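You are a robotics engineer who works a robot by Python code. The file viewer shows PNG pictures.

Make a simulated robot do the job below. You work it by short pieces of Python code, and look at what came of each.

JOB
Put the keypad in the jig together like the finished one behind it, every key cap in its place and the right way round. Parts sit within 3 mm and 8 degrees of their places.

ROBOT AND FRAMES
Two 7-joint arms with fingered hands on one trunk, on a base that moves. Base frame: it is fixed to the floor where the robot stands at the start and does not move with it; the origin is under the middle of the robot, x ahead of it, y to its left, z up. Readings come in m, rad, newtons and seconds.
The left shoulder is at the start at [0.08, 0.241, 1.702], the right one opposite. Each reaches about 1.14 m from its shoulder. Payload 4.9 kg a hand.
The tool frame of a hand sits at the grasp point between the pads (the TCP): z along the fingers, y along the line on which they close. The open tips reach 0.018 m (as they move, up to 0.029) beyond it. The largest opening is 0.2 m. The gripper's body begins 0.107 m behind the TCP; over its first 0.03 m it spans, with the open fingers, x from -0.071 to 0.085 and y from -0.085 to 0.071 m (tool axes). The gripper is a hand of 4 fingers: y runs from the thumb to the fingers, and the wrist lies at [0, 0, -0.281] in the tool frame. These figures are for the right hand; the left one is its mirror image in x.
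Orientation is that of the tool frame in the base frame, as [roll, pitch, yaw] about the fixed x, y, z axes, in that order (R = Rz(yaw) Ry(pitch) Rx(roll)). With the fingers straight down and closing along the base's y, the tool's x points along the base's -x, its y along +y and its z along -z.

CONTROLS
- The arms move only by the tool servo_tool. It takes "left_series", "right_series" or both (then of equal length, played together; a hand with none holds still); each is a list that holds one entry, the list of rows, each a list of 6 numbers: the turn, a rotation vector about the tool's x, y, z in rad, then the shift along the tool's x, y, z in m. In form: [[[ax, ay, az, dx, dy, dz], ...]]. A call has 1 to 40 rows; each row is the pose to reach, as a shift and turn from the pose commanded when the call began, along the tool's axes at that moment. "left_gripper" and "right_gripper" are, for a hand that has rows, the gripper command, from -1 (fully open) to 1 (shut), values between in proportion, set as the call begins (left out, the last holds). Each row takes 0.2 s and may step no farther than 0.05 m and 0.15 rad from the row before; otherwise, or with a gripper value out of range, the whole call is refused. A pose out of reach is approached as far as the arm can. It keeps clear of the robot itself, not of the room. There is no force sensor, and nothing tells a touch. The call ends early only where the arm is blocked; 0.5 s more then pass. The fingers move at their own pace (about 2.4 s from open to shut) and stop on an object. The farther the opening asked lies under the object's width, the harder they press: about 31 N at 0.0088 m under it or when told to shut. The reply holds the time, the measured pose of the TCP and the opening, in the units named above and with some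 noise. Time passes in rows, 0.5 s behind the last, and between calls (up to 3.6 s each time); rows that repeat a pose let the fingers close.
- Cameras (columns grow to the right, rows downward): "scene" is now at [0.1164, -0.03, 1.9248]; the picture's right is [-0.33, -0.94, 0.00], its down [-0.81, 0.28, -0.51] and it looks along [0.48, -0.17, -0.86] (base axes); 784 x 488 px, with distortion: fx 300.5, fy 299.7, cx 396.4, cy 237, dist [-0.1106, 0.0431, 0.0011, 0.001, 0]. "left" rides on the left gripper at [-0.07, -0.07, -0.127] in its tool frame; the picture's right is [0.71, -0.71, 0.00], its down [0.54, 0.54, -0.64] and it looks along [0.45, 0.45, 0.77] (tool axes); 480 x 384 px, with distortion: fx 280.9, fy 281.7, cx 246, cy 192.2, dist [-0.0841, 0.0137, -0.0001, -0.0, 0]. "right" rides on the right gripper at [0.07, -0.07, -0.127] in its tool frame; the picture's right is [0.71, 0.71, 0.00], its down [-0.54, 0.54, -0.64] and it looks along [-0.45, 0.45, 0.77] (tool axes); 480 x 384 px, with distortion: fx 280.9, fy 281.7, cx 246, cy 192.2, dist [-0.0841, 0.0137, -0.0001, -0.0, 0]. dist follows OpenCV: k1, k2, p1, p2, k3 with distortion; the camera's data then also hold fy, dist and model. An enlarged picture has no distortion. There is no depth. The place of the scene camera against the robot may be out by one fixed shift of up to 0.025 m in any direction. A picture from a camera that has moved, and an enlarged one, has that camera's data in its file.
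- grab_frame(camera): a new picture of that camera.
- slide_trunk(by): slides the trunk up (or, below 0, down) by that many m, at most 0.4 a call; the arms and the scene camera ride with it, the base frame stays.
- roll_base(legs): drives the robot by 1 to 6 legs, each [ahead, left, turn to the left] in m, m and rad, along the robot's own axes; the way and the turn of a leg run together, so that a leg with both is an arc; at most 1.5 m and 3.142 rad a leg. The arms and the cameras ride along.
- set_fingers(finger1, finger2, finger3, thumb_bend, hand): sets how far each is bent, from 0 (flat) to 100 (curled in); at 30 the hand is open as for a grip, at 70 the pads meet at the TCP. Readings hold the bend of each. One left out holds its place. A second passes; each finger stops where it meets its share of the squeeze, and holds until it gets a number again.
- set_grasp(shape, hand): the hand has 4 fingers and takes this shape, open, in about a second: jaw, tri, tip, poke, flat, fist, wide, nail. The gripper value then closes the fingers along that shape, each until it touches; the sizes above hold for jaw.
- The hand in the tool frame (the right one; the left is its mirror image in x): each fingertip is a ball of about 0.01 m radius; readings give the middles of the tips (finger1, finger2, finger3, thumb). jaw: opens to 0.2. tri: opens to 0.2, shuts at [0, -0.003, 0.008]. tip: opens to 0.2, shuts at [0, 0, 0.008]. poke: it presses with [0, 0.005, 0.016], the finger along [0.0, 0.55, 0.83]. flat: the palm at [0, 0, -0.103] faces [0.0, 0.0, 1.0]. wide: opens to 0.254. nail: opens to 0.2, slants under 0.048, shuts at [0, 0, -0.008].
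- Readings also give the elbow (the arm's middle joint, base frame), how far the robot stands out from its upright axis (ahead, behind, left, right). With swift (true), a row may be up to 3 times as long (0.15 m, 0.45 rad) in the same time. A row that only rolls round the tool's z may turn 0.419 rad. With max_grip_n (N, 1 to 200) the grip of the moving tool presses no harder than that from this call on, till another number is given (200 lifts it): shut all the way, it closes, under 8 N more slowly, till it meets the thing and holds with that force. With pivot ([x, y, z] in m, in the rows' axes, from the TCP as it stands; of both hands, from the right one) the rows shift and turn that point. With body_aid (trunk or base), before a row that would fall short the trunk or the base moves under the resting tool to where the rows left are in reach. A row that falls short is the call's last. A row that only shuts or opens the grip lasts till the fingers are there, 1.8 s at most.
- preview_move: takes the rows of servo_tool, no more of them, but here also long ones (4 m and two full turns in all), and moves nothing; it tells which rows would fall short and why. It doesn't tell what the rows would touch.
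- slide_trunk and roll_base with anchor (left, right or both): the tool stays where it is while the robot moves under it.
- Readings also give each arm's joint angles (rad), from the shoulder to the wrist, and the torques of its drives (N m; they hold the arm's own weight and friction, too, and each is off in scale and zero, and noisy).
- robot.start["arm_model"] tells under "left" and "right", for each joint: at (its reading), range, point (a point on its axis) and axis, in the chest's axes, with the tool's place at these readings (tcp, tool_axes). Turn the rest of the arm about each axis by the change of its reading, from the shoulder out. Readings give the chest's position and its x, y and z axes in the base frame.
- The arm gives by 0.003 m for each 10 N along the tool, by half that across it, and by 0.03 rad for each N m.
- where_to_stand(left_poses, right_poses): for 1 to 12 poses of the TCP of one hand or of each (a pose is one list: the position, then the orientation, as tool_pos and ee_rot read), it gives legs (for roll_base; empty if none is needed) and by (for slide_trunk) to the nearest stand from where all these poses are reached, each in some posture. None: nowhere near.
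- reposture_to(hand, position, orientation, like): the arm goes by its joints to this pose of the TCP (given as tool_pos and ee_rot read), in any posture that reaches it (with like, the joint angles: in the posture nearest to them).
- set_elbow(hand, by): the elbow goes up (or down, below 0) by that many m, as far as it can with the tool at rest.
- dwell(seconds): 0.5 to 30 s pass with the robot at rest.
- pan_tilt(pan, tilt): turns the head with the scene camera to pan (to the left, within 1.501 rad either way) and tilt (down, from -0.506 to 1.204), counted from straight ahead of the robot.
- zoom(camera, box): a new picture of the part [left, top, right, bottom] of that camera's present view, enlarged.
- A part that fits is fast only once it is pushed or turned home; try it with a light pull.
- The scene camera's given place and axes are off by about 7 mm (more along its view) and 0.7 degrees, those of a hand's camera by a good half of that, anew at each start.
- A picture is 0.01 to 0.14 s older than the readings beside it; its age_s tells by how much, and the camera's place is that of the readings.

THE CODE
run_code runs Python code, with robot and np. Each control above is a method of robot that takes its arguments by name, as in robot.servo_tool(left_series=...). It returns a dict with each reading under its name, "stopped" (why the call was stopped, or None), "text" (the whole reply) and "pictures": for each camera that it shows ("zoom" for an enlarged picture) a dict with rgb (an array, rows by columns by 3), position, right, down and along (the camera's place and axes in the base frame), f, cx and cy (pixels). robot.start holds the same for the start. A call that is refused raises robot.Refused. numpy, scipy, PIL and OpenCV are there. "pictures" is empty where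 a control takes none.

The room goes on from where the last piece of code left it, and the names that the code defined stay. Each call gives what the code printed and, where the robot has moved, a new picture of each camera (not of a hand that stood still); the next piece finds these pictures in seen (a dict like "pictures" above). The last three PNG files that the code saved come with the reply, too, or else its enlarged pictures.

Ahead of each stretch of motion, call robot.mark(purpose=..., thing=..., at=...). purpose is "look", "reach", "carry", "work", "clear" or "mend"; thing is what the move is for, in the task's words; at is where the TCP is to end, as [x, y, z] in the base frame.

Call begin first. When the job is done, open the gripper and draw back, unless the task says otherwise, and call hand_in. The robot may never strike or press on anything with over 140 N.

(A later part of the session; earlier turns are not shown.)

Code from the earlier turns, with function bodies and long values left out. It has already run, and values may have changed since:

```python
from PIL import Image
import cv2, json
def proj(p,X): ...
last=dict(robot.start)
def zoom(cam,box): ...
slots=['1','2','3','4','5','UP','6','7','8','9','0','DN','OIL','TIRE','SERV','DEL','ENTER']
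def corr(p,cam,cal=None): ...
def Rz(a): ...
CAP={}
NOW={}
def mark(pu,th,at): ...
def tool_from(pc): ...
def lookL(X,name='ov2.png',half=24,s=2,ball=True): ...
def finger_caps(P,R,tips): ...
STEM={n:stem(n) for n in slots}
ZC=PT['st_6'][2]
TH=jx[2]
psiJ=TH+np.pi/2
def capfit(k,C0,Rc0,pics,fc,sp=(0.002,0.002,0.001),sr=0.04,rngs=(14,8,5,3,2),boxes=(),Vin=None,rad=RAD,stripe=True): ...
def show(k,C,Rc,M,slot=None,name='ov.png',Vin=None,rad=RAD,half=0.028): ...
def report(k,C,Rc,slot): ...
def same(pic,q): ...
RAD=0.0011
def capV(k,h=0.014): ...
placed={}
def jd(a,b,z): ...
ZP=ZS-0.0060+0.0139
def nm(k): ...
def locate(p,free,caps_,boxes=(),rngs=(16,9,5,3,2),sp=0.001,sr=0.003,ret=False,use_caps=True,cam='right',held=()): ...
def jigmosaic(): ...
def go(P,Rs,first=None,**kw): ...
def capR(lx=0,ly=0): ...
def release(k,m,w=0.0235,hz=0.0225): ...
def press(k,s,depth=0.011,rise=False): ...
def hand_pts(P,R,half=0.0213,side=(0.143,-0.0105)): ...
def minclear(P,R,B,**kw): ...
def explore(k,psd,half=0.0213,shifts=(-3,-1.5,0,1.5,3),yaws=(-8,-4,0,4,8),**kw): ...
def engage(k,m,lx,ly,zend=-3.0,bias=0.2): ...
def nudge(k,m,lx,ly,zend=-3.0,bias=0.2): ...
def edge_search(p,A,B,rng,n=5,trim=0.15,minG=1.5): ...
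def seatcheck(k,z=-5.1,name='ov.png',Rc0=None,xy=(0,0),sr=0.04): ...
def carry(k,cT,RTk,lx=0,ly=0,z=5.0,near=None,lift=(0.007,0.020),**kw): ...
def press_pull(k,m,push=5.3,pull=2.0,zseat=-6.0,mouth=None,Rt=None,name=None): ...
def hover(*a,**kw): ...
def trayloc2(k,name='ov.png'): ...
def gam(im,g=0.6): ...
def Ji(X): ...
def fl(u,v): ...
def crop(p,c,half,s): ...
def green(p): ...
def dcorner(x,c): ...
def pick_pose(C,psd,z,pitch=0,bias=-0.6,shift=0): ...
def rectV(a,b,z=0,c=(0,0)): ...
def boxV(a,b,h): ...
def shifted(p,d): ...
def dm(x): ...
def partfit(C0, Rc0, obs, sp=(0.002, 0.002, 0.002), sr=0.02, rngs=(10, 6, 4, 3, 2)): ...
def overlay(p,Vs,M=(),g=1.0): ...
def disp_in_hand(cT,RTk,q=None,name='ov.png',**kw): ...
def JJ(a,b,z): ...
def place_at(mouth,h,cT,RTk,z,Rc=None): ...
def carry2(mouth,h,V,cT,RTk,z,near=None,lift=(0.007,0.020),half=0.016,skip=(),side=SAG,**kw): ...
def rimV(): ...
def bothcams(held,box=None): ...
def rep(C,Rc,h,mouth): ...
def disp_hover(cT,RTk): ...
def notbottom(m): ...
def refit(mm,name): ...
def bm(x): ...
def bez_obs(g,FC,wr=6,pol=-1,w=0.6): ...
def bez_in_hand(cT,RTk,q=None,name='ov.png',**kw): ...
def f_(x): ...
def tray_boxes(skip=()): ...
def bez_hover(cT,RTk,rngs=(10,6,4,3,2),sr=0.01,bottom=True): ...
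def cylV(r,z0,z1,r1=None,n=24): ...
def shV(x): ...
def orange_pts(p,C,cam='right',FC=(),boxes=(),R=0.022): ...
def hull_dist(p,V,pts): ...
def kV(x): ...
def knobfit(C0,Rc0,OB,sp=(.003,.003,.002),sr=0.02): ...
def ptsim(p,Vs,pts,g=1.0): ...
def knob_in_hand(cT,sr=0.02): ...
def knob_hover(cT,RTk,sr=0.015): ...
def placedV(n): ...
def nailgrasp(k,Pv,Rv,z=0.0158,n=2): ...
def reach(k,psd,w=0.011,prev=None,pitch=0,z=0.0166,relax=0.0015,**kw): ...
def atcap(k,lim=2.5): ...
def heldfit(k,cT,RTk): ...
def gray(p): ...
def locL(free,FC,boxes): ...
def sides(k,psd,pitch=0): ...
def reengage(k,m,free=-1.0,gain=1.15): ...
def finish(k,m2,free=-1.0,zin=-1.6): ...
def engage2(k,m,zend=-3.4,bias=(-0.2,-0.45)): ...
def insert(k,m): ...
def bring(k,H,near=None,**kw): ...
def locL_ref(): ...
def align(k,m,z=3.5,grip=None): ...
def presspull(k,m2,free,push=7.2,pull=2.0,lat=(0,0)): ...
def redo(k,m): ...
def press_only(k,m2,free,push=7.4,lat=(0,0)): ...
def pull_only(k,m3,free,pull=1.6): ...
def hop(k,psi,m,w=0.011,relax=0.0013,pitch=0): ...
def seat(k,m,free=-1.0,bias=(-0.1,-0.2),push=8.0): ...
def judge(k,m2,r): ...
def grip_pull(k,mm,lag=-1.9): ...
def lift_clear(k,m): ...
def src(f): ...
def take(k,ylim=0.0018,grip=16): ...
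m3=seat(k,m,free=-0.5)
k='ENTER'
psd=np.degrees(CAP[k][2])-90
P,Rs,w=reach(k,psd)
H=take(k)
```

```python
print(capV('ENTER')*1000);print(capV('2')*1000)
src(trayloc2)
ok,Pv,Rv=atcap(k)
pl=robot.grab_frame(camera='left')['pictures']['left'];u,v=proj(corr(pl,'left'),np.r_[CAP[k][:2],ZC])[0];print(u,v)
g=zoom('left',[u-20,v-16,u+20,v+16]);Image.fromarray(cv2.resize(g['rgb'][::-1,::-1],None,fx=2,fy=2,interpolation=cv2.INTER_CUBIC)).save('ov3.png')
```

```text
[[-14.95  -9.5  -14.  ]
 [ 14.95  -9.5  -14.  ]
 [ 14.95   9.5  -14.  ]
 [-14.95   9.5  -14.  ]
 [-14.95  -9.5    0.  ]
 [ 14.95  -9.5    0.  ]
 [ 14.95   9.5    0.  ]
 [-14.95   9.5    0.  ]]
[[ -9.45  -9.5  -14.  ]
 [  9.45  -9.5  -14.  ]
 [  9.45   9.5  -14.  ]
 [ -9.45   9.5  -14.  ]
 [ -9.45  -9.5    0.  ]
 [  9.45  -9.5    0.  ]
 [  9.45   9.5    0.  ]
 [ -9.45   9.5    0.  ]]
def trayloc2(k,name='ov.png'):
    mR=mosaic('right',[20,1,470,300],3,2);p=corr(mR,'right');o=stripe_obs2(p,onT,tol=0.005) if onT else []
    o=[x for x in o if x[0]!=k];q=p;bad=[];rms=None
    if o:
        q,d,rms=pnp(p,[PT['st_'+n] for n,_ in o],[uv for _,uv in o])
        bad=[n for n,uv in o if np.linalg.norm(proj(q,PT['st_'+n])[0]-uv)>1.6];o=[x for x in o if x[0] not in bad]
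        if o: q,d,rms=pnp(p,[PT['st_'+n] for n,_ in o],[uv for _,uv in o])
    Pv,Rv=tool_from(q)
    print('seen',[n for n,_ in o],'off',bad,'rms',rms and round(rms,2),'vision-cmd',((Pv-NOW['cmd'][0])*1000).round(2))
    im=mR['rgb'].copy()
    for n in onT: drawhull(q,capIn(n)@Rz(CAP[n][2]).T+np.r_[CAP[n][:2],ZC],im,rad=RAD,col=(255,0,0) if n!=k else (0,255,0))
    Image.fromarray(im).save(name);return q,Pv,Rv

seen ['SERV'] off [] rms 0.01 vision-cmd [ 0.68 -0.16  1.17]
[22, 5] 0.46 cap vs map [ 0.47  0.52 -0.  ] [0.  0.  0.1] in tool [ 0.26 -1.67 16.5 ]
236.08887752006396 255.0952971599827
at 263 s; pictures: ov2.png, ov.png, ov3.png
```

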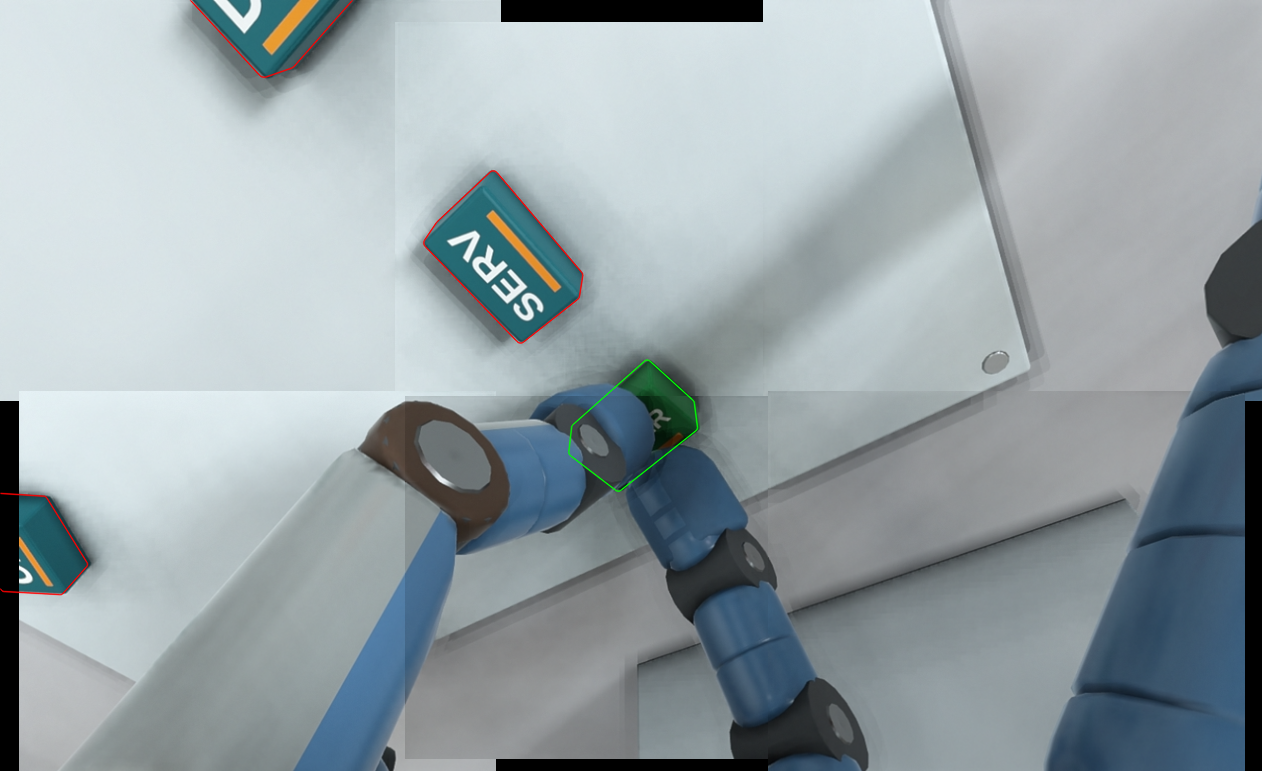

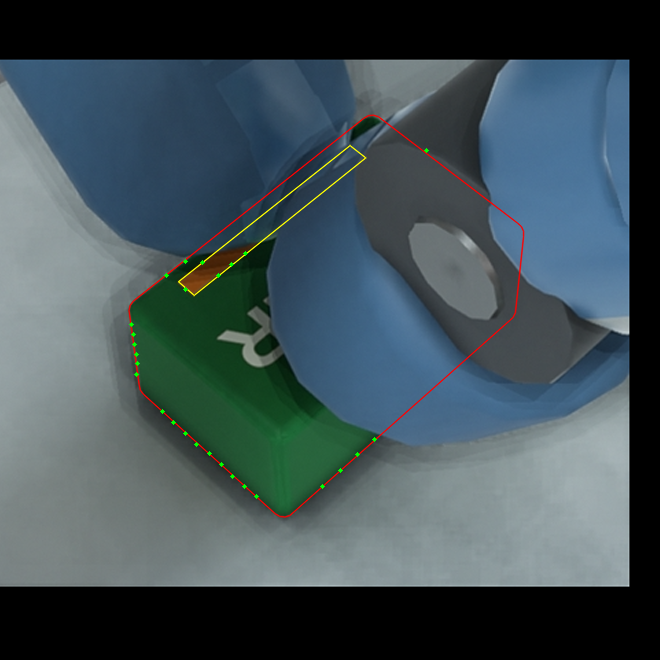

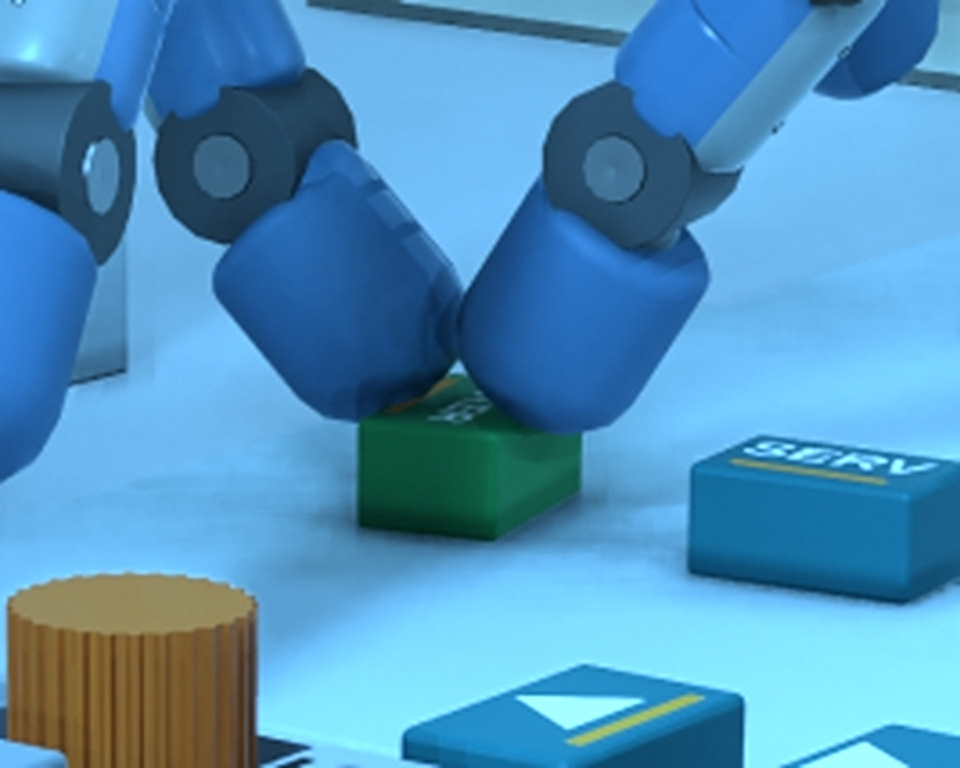

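```python
H=(np.array([0.0002,-0.0012,0.0165]),H[1])
m=bring(k,H,near=psiJ+np.pi,hold=1)
```

```text
26 rows; near: {}
every row is in reach
cap clearance (np.float64(0.025627709077947668), 'pDN')
t=269.3 stop=None P=[0.5717 0.0219 0.9249] err_mm=[-1.7  -0.27  1.09] err_deg=[-0.08  0.12  0.02] w=0.0006 tips=[0.  8.5 8.2],[  0.3 -10.2   8.6] q7=-2.803
locate right ['sDN', 'sUP', 's5', 's4', 's3', 's2', 's1'] d [-0.6 -0.2  7.8  0.3  0.2  0.6] med 0.12
left ref 78 d [ 0.09  3.58 -1.18 -3.4   0.07 -0.59] med 0.12
right only [21, 6] 0.27 ENTER: bottom - stem top (right,up,z) mm [-0.07 -1.39  5.81]  rot deg [ 1.15  0.09 -0.26]
both [23, 6, 28] 0.24 ENTER: bottom - stem top (right,up,z) mm [-0.25 -1.67  5.28]  rot deg [ 1.39 -0.02  0.2 ]
in tool [ 0.05 -1.66 16.92] [1.74 0.22 0.53] vision-cmd [-2.36 -0.23  0.81]
at 269 s; pictures: scene, right, ov.png
```

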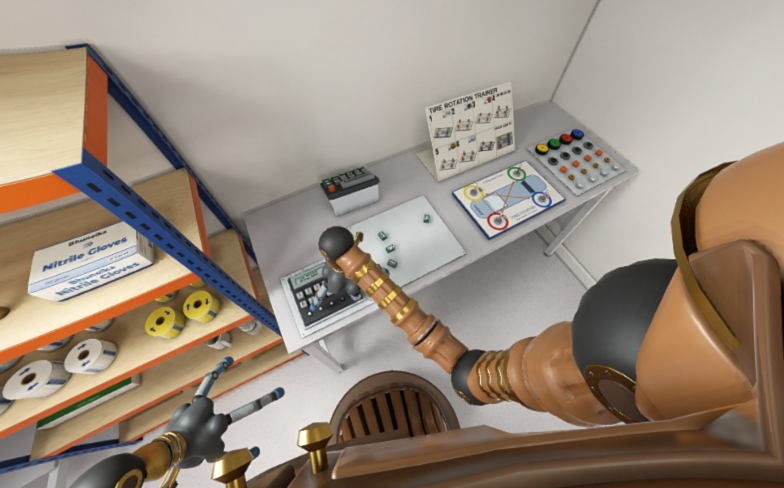

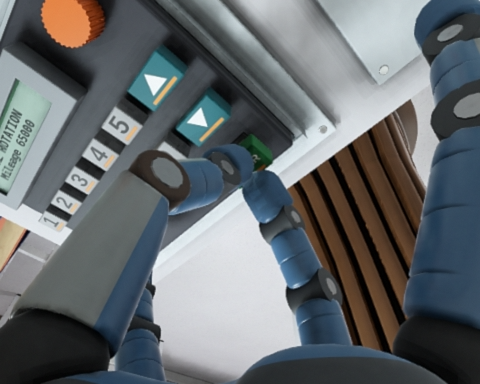

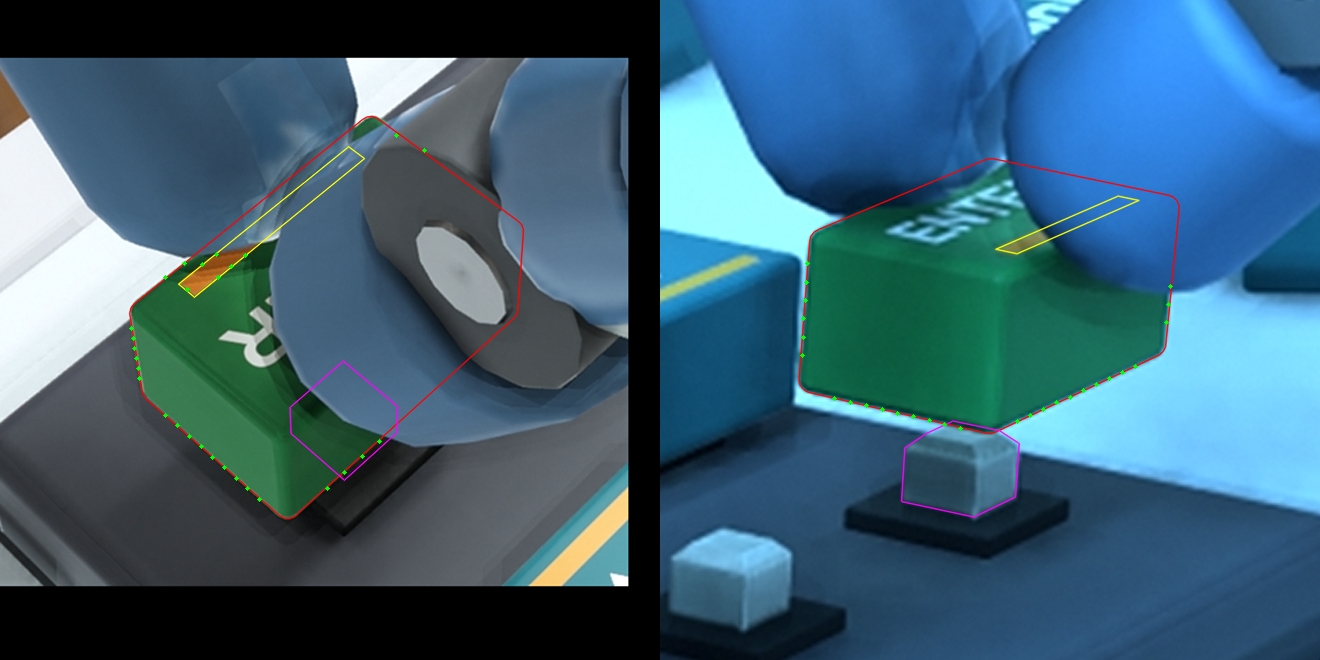

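```python
print(last['right_joint torques'])
m3=seat(k,m,free=-0.5);print(last['right_fingertips'],last['right_joint torques'])
```

```text
[-0.09, 14.97, 0.76, 12.51, 0.05, -0.05, 0.08]
t=270.4 stop=None P=[0.5749 0.0231 0.9157] err_mm=[-0.7   0.68  0.65] err_deg=[-0.   -0.03 -0.18] w=0.001 tips=[0.  8.5 8.2],[-0.7 -9.4  8.1] q7=-2.796
locate right ['sDN', 'sUP', 's5', 's4', 's3', 's2', 's1'] d [-0.1  5.1  3.6  0.6  0.3  0.3] med 0.13
left ref 74 d [ 0.13  3.52 -1.17 -3.55  0.05 -0.73] med 0.16
right only [22, 6] 0.36 ENTER: bottom - stem top (right,up,z) mm [ 0.09  0.37 -3.49]  rot deg [ 0.36 -0.01 -0.11]
both [22, 6, 28] 0.34 ENTER: bottom - stem top (right,up,z) mm [ 0.03  0.37 -3.64]  rot deg [ 0.62 -0.02 -0.42]
in tool [ 0.04 -1.59 16.97] [ 0.49 -0.01 -0.6 ] vision-cmd [-1.89 -0.28  0.71]
t=271.3 stop=None P=[0.5737 0.0225 0.913 ] err_mm=[-1.65  0.13  7.08] err_deg=[-0.19 -0.26 -0.2 ] w=0.0007 tips=[0.  8.5 8.2],[-0.5 -9.8  7.9] q7=-2.794
elbow torque 6.62
locate right ['sDN', 'sUP', 's5', 's4', 's3', 's2', 's1'] d [0.2 1.6 1.1 0.3 0.1 0.2] med 0.13
left ref 59 d [-0.38  3.9  -0.47 -4.21 -0.02 -1.27] med 0.17
right only [22, 5] 0.38 ENTER: bottom - stem top (right,up,z) mm [ 0.03  0.06 -6.39]  rot deg [ 1.05 -0.1  -0.39]
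both [22, 5, 28] 0.33 ENTER: bottom - stem top (right,up,z) mm [ 0.14  0.15 -6.15]  rot deg [ 0.69 -0.33 -0.36]
in tool [ 0.13 -1.67 16.64] [-0.3  -0.25  0.11] vision-cmd [-2.11 -0.26  7.01]
[[0.116, -0.0002, 0.0073], [0.0, 0.0085, 0.0082], [-0.1217, 0.0005, 0.0045], [-0.0005, -0.0098, 0.0079]] [-0.29, 9.45, 0.31, 6.62, 0.26, 0.76, 0.11]
at 271 s; pictures: scene, right, ov2.png, ov3.png
```

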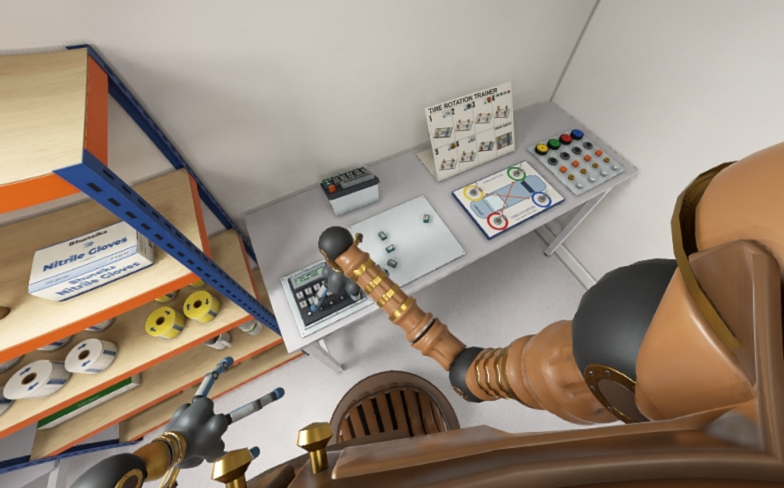

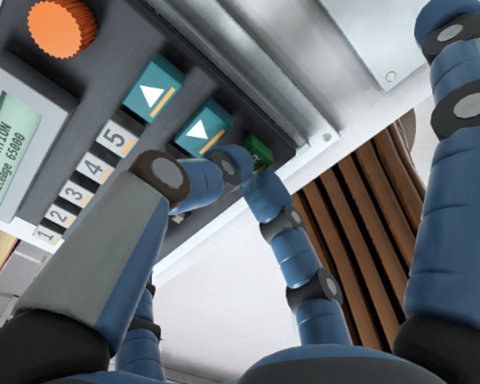

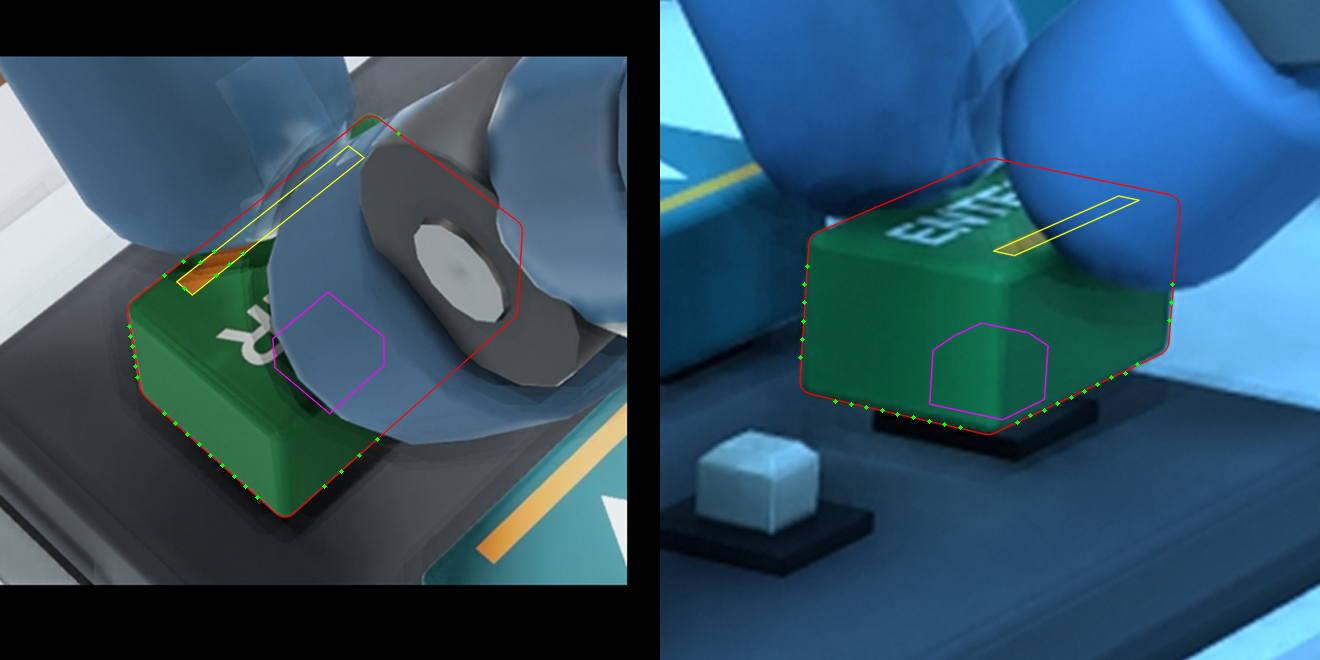

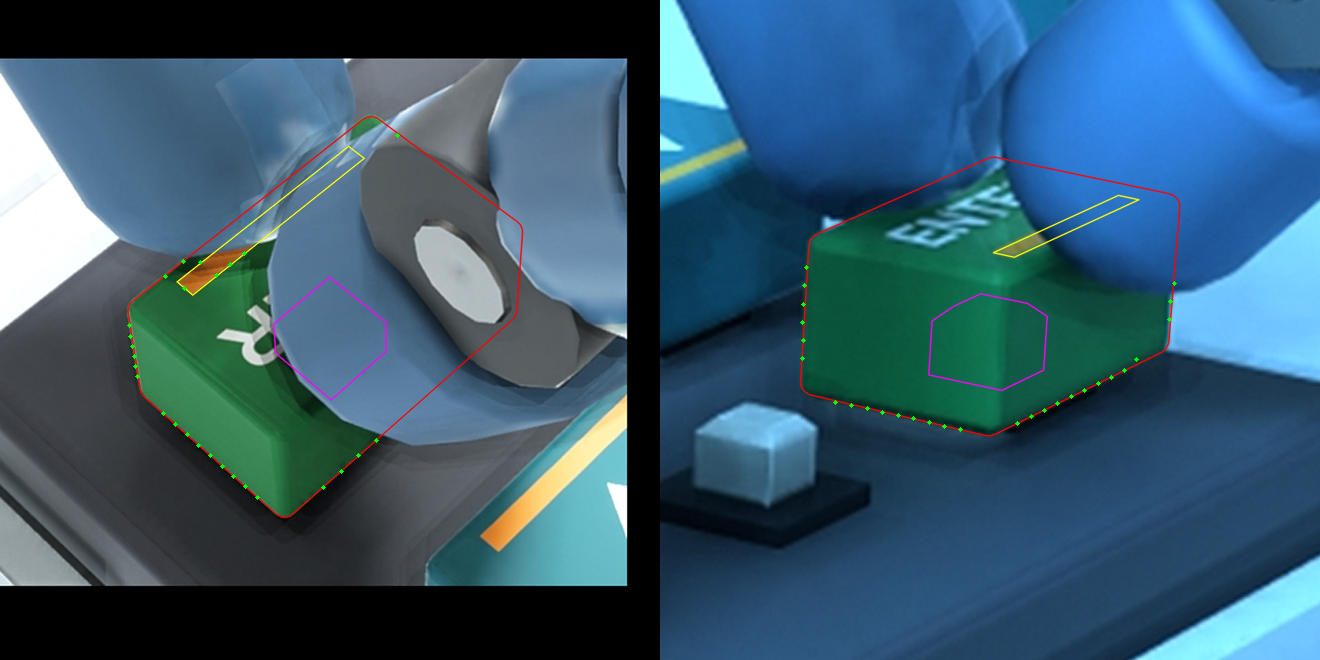

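```python
m=pull_only(k,m3,-0.5,pull=1.3)
```

```text
t=272.1 stop=None P=[0.5744 0.0226 0.9127] err_mm=[-0.98  0.17 -1.99] err_deg=[-0.06  0.09 -0.25] w=0.0007 tips=[0.  8.5 8.2],[-0.5 -9.8  7.9] q7=-2.794
locate right ['sDN', 'sUP', 's5', 's4', 's3', 's2', 's1'] d [0.1 4.3 1.9 0.2 0.7 0.1] med 0.13
left ref 80 d [ 0.29  3.62 -1.49 -3.24  0.08 -0.52] med 0.14
right only [22, 5] 0.27 ENTER: bottom - stem top (right,up,z) mm [ 0.09  0.1  -5.92]  rot deg [ 0.31 -0.06 -0.24]
both [22, 5, 28] 0.3 ENTER: bottom - stem top (right,up,z) mm [ 0.08  0.07 -6.05]  rot deg [ 0.35 -0.41 -0.22]
in tool [ 0.09 -1.68 16.77] [ 0.09 -0.16  0.11] vision-cmd [-1.99 -0.23 -1.55]
elbow torque 14.69 lag -1.55
ENTER HOME, holds
at 272 s; pictures: scene, ov3.png
```

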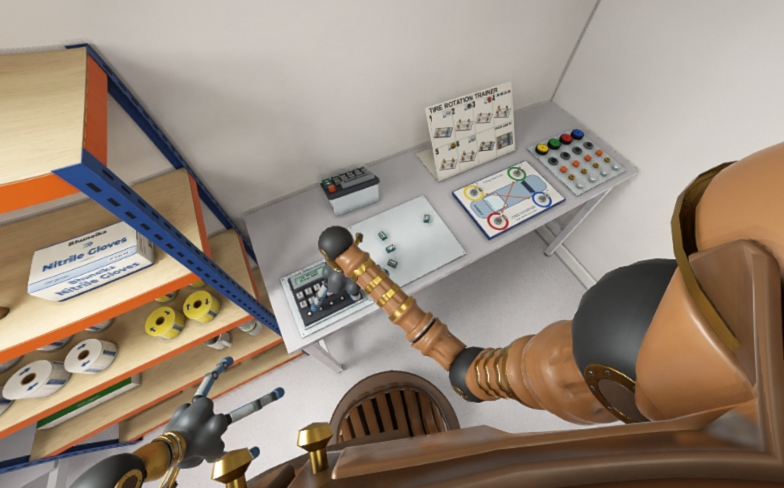

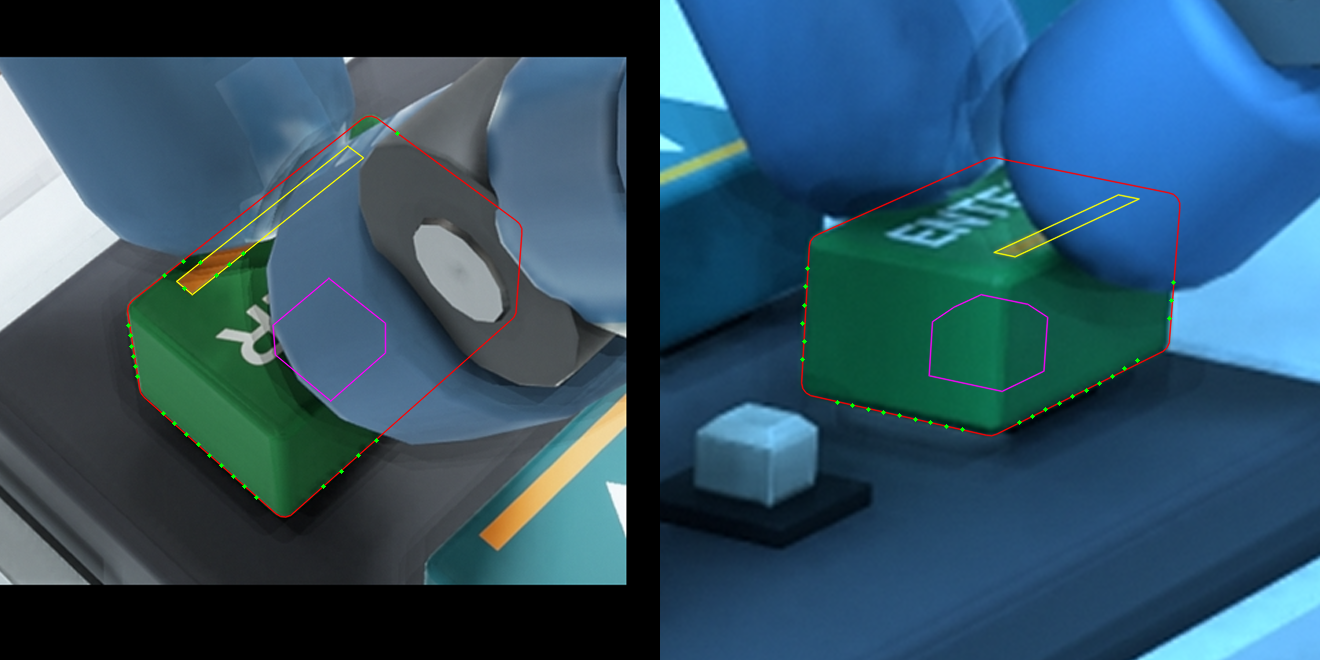

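```python
def seatcheck(k,z=-5.1,name='ov.png',Rc0=None,xy=(0,0),sr=0.04):
    P_,R_=tool_from(corr(NOW['pic'],'right'));Rc0=capR() if Rc0 is None else Rc0
    C=STEM[k]+jd(*xy,z)+Rc0@[0,0,0.0139]
    free=[n for n in slots if n not in placed and n!=k];mR=jigmosaic();FC=finger_caps(P_,R_,last['right_fingertips'])
    bx=[capV(k)@Rc0.T+C];pb=[placedV(n) for n in placed if n!=k]
    qR=locate(corr(mR,'right'),free,FC,bx+pb,rngs=(12,7,4,2,2),held=bx);Pv,Rv=tool_from(qR);FC=finger_caps(Pv,Rv,last['right_fingertips'])
    u,v=proj(corr(NOW['pic'],'right'),C-[0,0,0.005])[0];qRb=same(zoom('right',[u-45,v-36,u+45,v+36]),qR)
    qL=locL_ref();qLb=same(lookL(C-[0,0,0.010],name=None,half=20),qL)
    C,Rc,M,info=capfit(k,C,Rc0,[('right',qRb),('left',qLb)],FC,rngs=(14,10,7,4,3,2),sp=(.001,.001,.002),sr=sr,rad=RAD,boxes=pb);print(info)
    e,rv=report(k,C,Rc,k);show(k,C,Rc,M,k,rad=RAD,name=name)
    print('vision-cmd',((Pv-NOW['cmd'][0])*1000).round(2),'tcp over seated top',((Pv-np.r_[STEM[k][:2],ZP])@Rz(TH)*1000).round(2))
    return dict(C=C,Rc=Rc,e=e,rv=rv,Pv=Pv,Rv=Rv,qR=qR,qL=qL,capT=Rv.T@(C-Pv),RT=Rv.T@Rc,med=info['med'])
print(capV('DN')[6]*1000,Ji(STEM['DN']) if 'Ji' in globals() else '',Ji(STEM['UP']),Ji(STEM['ENTER']))
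k='DN';mm=hop(k,psiJ+np.pi,m)
```

```text
[14.95  9.5   0.  ] [152.83  -0.     0.  ] [152.83  34.     0.  ] [152.83 -34.     0.  ]
t=273.9 stop=None P=[0.6093 0.028  0.9137] err_mm=[ 0.13 -0.1   0.79] err_deg=[-0.1  -0.08  0.09] w=0.0106 tips=[-0.4 15.4  8.7],[  0.4 -15.5   8.4] q7=-2.81
locate right ['TIRE', 'SERV', 'DEL', 'sDN', 's0', 's9', 'sUP'] d [-2.9  3.1  3.2  1.   0.1  1.8] med 0.15
left ref 79 d [ 0.04  2.12 -0.56 -2.74  0.09 -0.65] med 0.12
{'n': [35, 22, 16], 'med': 0.21, 'sd': array([0.37, 0.25, 0.22, 0.04, 0.03, 0.04])}
DN: bottom - stem top (right,up,z) mm [-0.05  0.01 -6.09]  rot deg [ 0.08  0.21 -0.06]
vision-cmd [-2.02 -0.37 -0.18] tcp over seated top [ 0.14 -1.05 16.42]
in tool [-0.19 -1.11 16.4 ]
at 274 s; pictures: scene, right, ov.png
```

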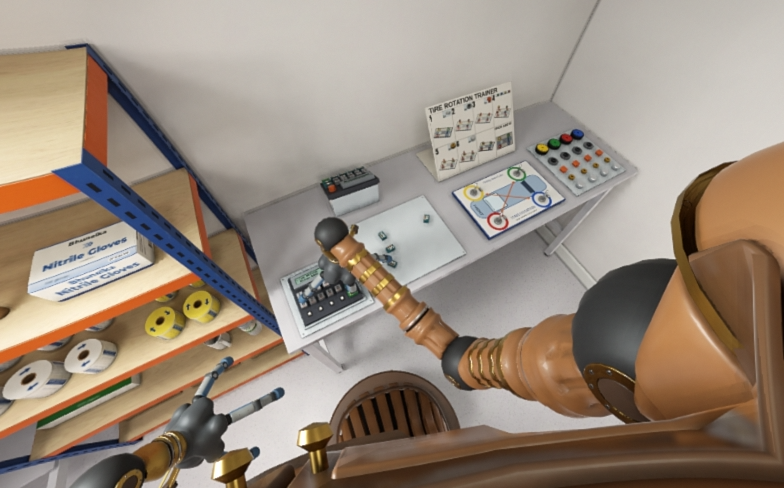

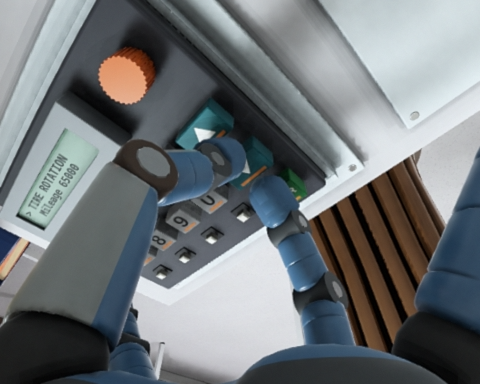

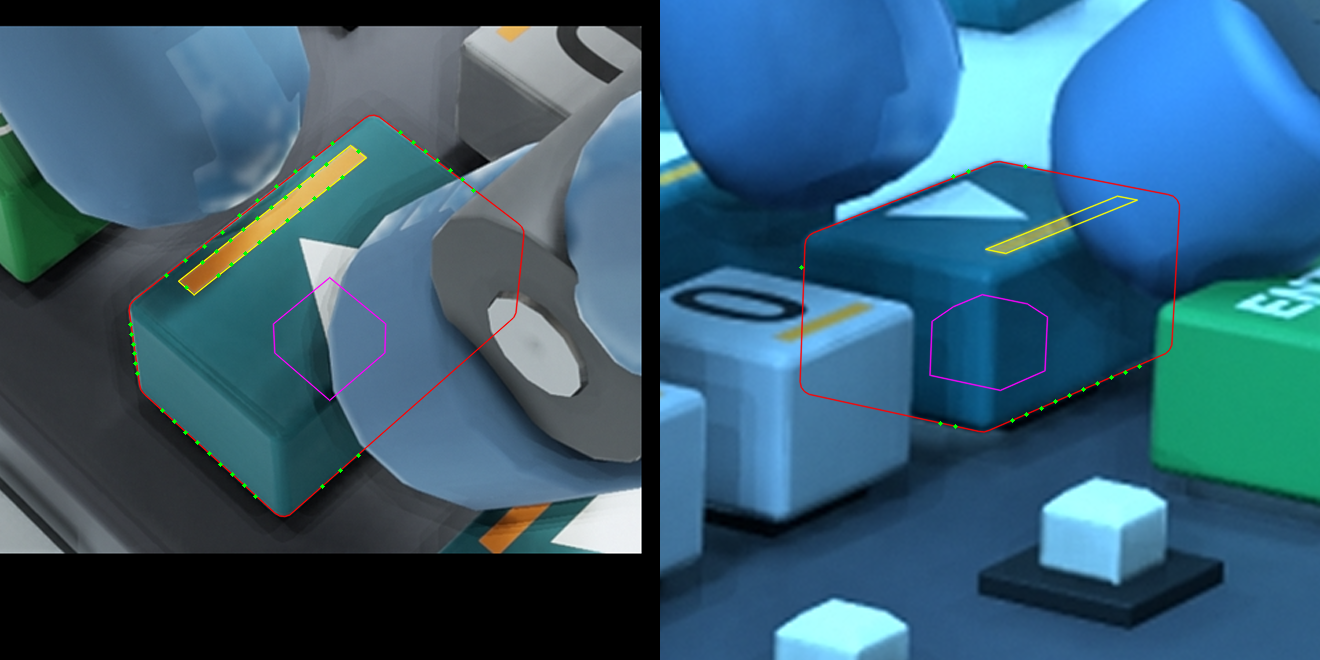

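```python
m=grip_pull(k,mm,lag=-1.7)
```

```text
t=275.6 stop=None P=[0.6077 0.0284 0.9135] err_mm=[-1.47  0.34 -1.  ] err_deg=[-0.04  0.03 -0.04] w=0.0002 tips=[-0.5 10.2  8.6],[ 0.2 -9.2  7.9] q7=-2.81
[[0.1239, -0.0004, 0.0021], [-0.0005, 0.0102, 0.0086], [-0.1214, 0.0005, 0.0037], [0.0002, -0.0092, 0.0079]]
locate right ['TIRE', 'SERV', 'DEL', 's9', 'sUP', 'sENTER'] d [-0.1  3.4  1.1  0.1  0.6  0.4] med 0.1
left ref 80 d [ 0.36  1.99 -1.23 -2.24  0.09 -0.48] med 0.1
right only [24, 5] 0.16 DN: bottom - stem top (right,up,z) mm [ 0.1   0.16 -5.66]  rot deg [-0.1   0.37 -0.02]
both [24, 5, 15] 0.21 DN: bottom - stem top (right,up,z) mm [-0.05 -0.01 -6.09]  rot deg [ 0.09  0.38 -0.06]
in tool [ 0.52 -1.43 17.26] [-0.05  0.16  0.03] vision-cmd [-2.48  0.22 -0.94]
elbow torque 13.91 lag -0.94
t=276.0 stop=None P=[0.6077 0.0284 0.9135] err_mm=[-1.45  0.33 -1.77] err_deg=[ 0.01  0.02 -0.04] w=0.0002 tips=[-0.5 10.2  8.6],[ 0.2 -9.2  7.9] q7=-2.81
locate right ['TIRE', 'SERV', 'DEL', 's9', 'sUP', 'sENTER'] d [-0.1  3.6  1.4  0.1  0.6  0.5] med 0.08
left ref 80 d [ 0.45  2.04 -1.16 -2.33  0.11 -0.63] med 0.1
right only [24, 5] 0.13 DN: bottom - stem top (right,up,z) mm [ 0.09  0.15 -5.67]  rot deg [-0.16  0.38 -0.01]
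both [24, 5, 15] 0.2 DN: bottom - stem top (right,up,z) mm [-0.05 -0.02 -6.09]  rot deg [ 0.04  0.38 -0.04]
in tool [ 0.5  -1.45 17.25] [-0.11  0.14  0.05] vision-cmd [-2.49  0.19 -1.74]
elbow torque 13.65 lag -1.74
t=276.3 stop=None P=[0.6078 0.0284 0.9137] err_mm=[-1.28  0.32 -2.06] err_deg=[-0.02  0.05 -0.07] w=0.0002 tips=[-0.5 10.2  8.6],[ 0.2 -9.2  7.9] q7=-2.81
locate right ['TIRE', 'SERV', 'DEL', 'sDN', 's9', 'sUP', 'sENTER'] d [-0.2  3.8  0.8  0.2  0.6  0.7] med 0.11
left ref 79 d [ 0.28  1.92 -1.1  -2.25  0.09 -0.54] med 0.09
right only [24, 5] 0.13 DN: bottom - stem top (right,up,z) mm [ 0.08  0.12 -5.72]  rot deg [-0.14  0.35  0.  ]
both [24, 5, 15] 0.21 DN: bottom - stem top (right,up,z) mm [-0.05 -0.02 -6.08]  rot deg [ 0.06  0.38 -0.04]
in tool [ 0.5  -1.44 17.25] [-0.06  0.14  0.05] vision-cmd [-2.49  0.2  -2.14]
elbow torque 14.57 lag -2.14
DN HOME, holds
at 276 s; pictures: scene, right, ov3.png
```

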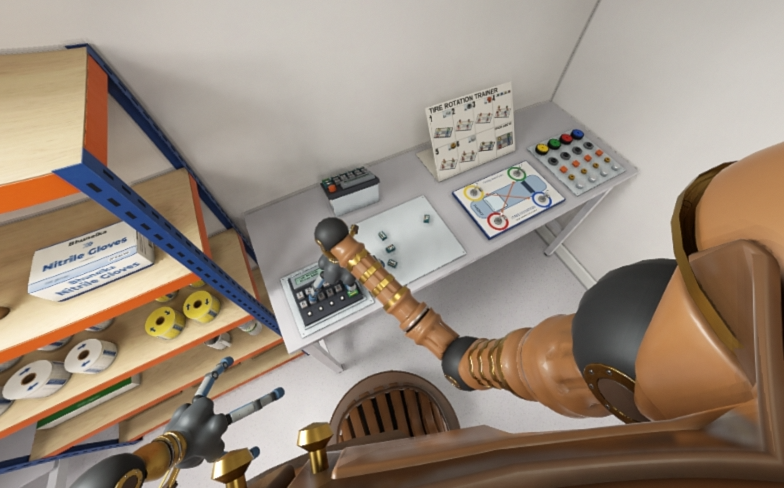

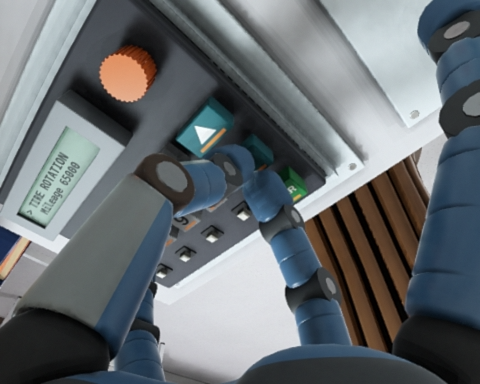

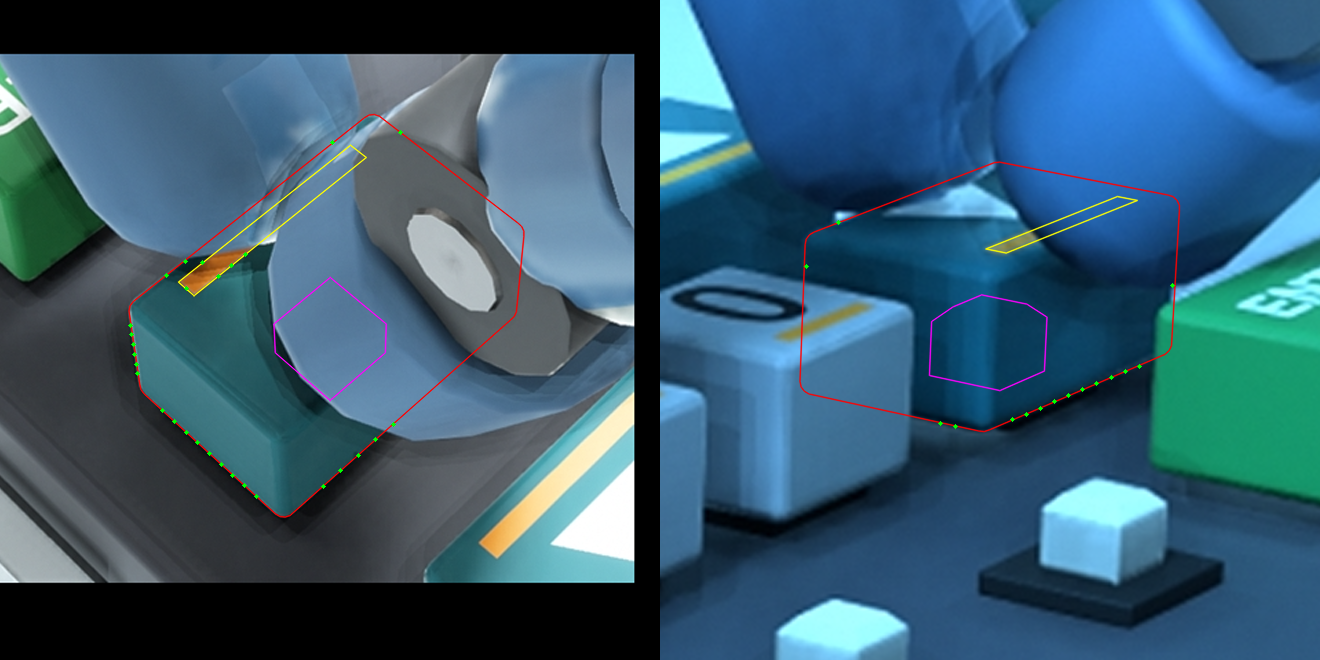

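```python
k='UP';mm=hop(k,psiJ+np.pi,m,relax=0.0016)
```

```text
t=278.0 stop=None P=[0.6414 0.0315 0.9137] err_mm=[-1.74 -1.89  0.78] err_deg=[-0.12 -0.    0.  ] w=0.0133 tips=[-0.2 16.   8.1],[  0.5 -15.6   8.4] q7=-2.819
locate right ['OIL', 'TIRE', 'SERV', 's7', 's0', 's9', 'sUP', 's4', 's8', 'sENTER'] d [ 0.2  3.   2.1 -1.2  1.1  1.1] med 0.14
left ref 76 d [-0.11  1.42  0.1  -2.31 -0.05 -0.69] med 0.13
{'n': [35, 22, 6], 'med': 0.15, 'sd': array([0.4 , 0.29, 0.24, 0.06, 0.06, 0.07])}
UP: bottom - stem top (right,up,z) mm [ 0.06  0.04 -5.95]  rot deg [-0.21  0.19  0.55]
vision-cmd [-2.59 -0.44  0.63] tcp over seated top [ 0.61 -1.21 17.23]
in tool [-0.59 -1.35 17.07]
at 278 s; pictures: scene, right, ov.png
```

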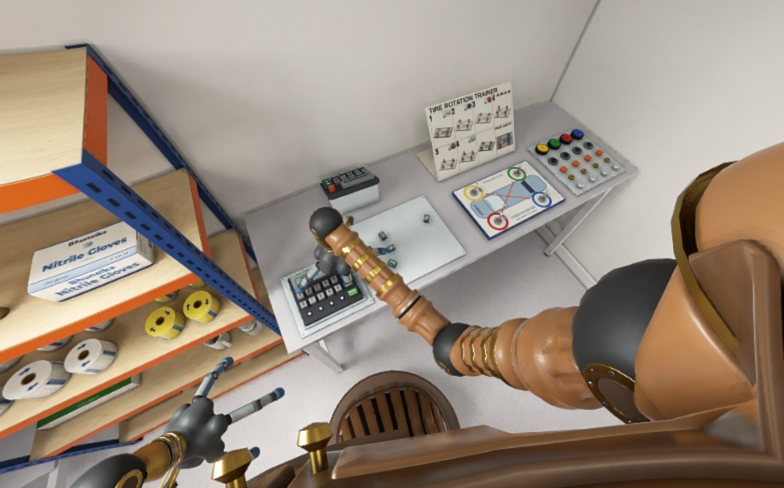

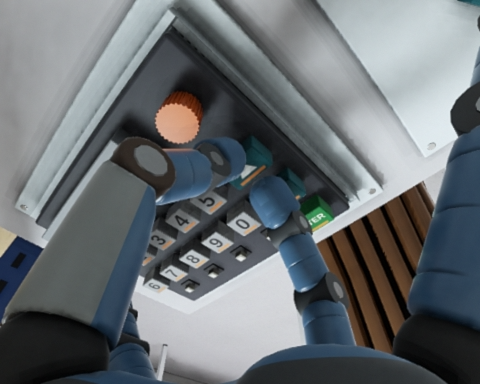

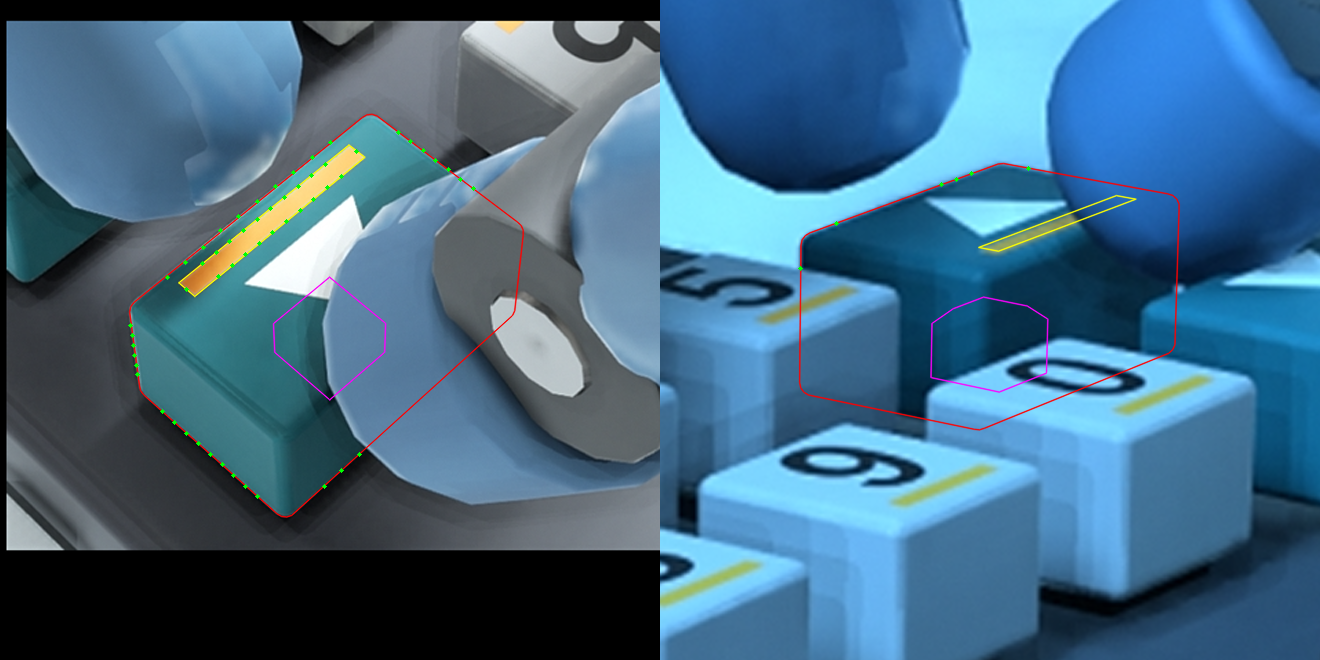

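```python
m=grip_pull(k,mm,lag=-1.8)
```

```text
t=279.9 stop=None P=[0.6409 0.0332 0.9131] err_mm=[-2.21 -0.27 -2.25] err_deg=[-0.24  0.29  0.01] w=0.0002 tips=[0.2 9.3 7.6],[ -0.3 -10.2   7.8] q7=-2.817
[[0.1237, 0.0002, 0.004], [0.0002, 0.0093, 0.0076], [-0.125, -0.0001, 0.0031], [-0.0003, -0.0102, 0.0078]]
locate right ['OIL', 'TIRE', 'SERV', 'sDN', 's0', 's9', 's4', 's8', 'sENTER'] d [0.4 3.3 0.6 0.3 0.7 0.9] med 0.12
left ref 79 d [ 0.43  1.13 -0.44 -1.94  0.22 -0.32] med 0.09
right only [20, 3] 0.17 UP: bottom - stem top (right,up,z) mm [-0.05 -0.09 -6.07]  rot deg [-0.31  0.19  0.54]
both [20, 3, 1] 0.11 UP: bottom - stem top (right,up,z) mm [-0.01 -0.02 -5.94]  rot deg [-0.29  0.23  0.52]
in tool [-0.38 -2.31 16.33] [ 0.19  0.08 -0.13] vision-cmd [-3.55 -0.33 -2.52]
elbow torque 14.77 lag -2.52
UP HOME, holds
at 280 s; pictures: scene, right, ov3.png
```

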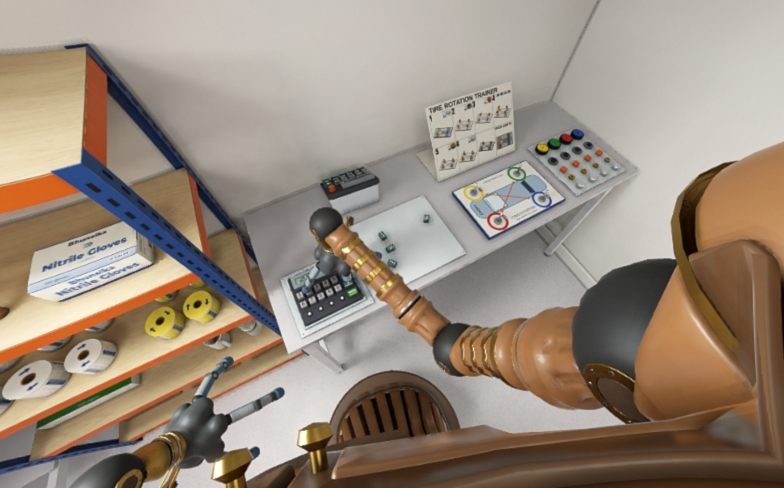

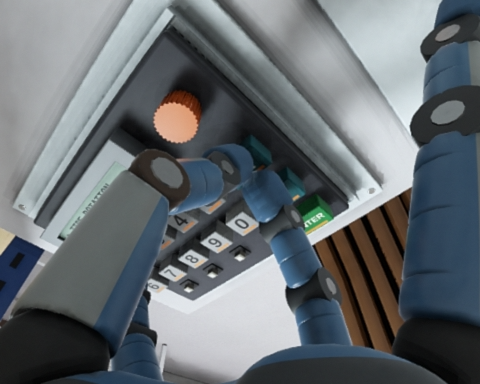

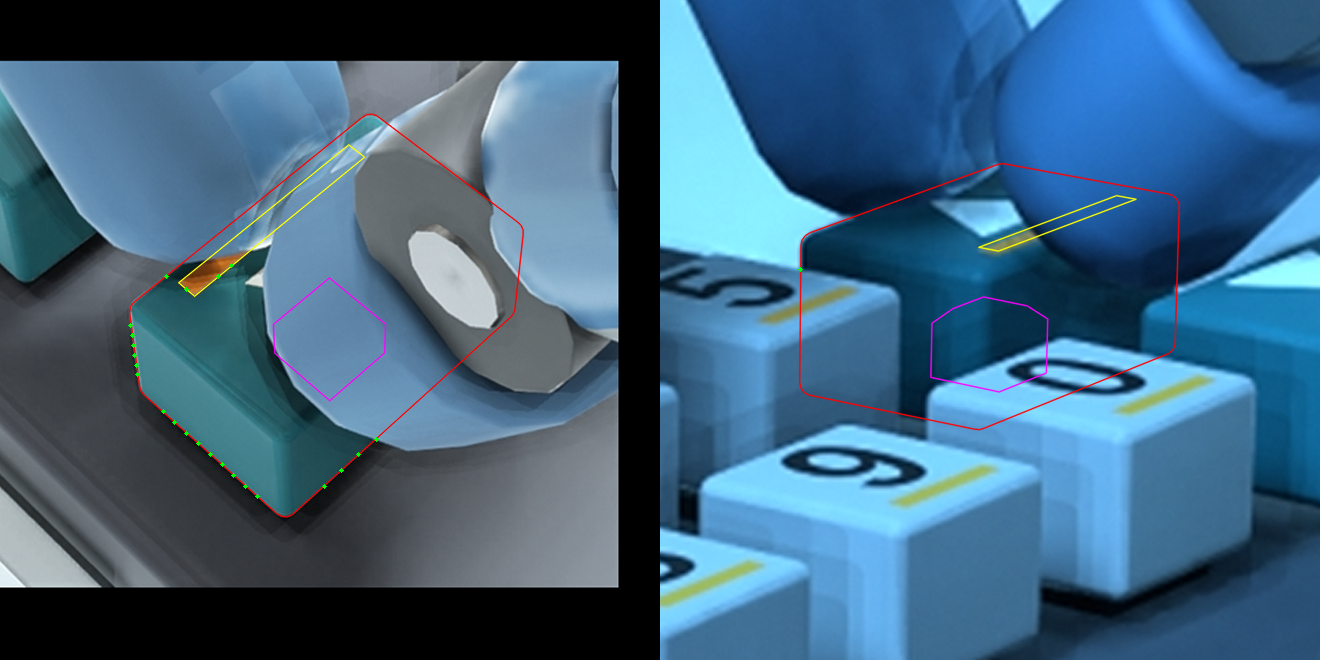

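```python
k='DEL';psd=np.degrees(CAP[k][2])-90;print(psd,sides(k,psd))
P,Rs,w=reach(k,psd,relax=0.002,z=0.0163)
```

```text
13.842439540290599 []
29 rows; near: {}
every row is in reach
at 280 s; pictures: scene
```

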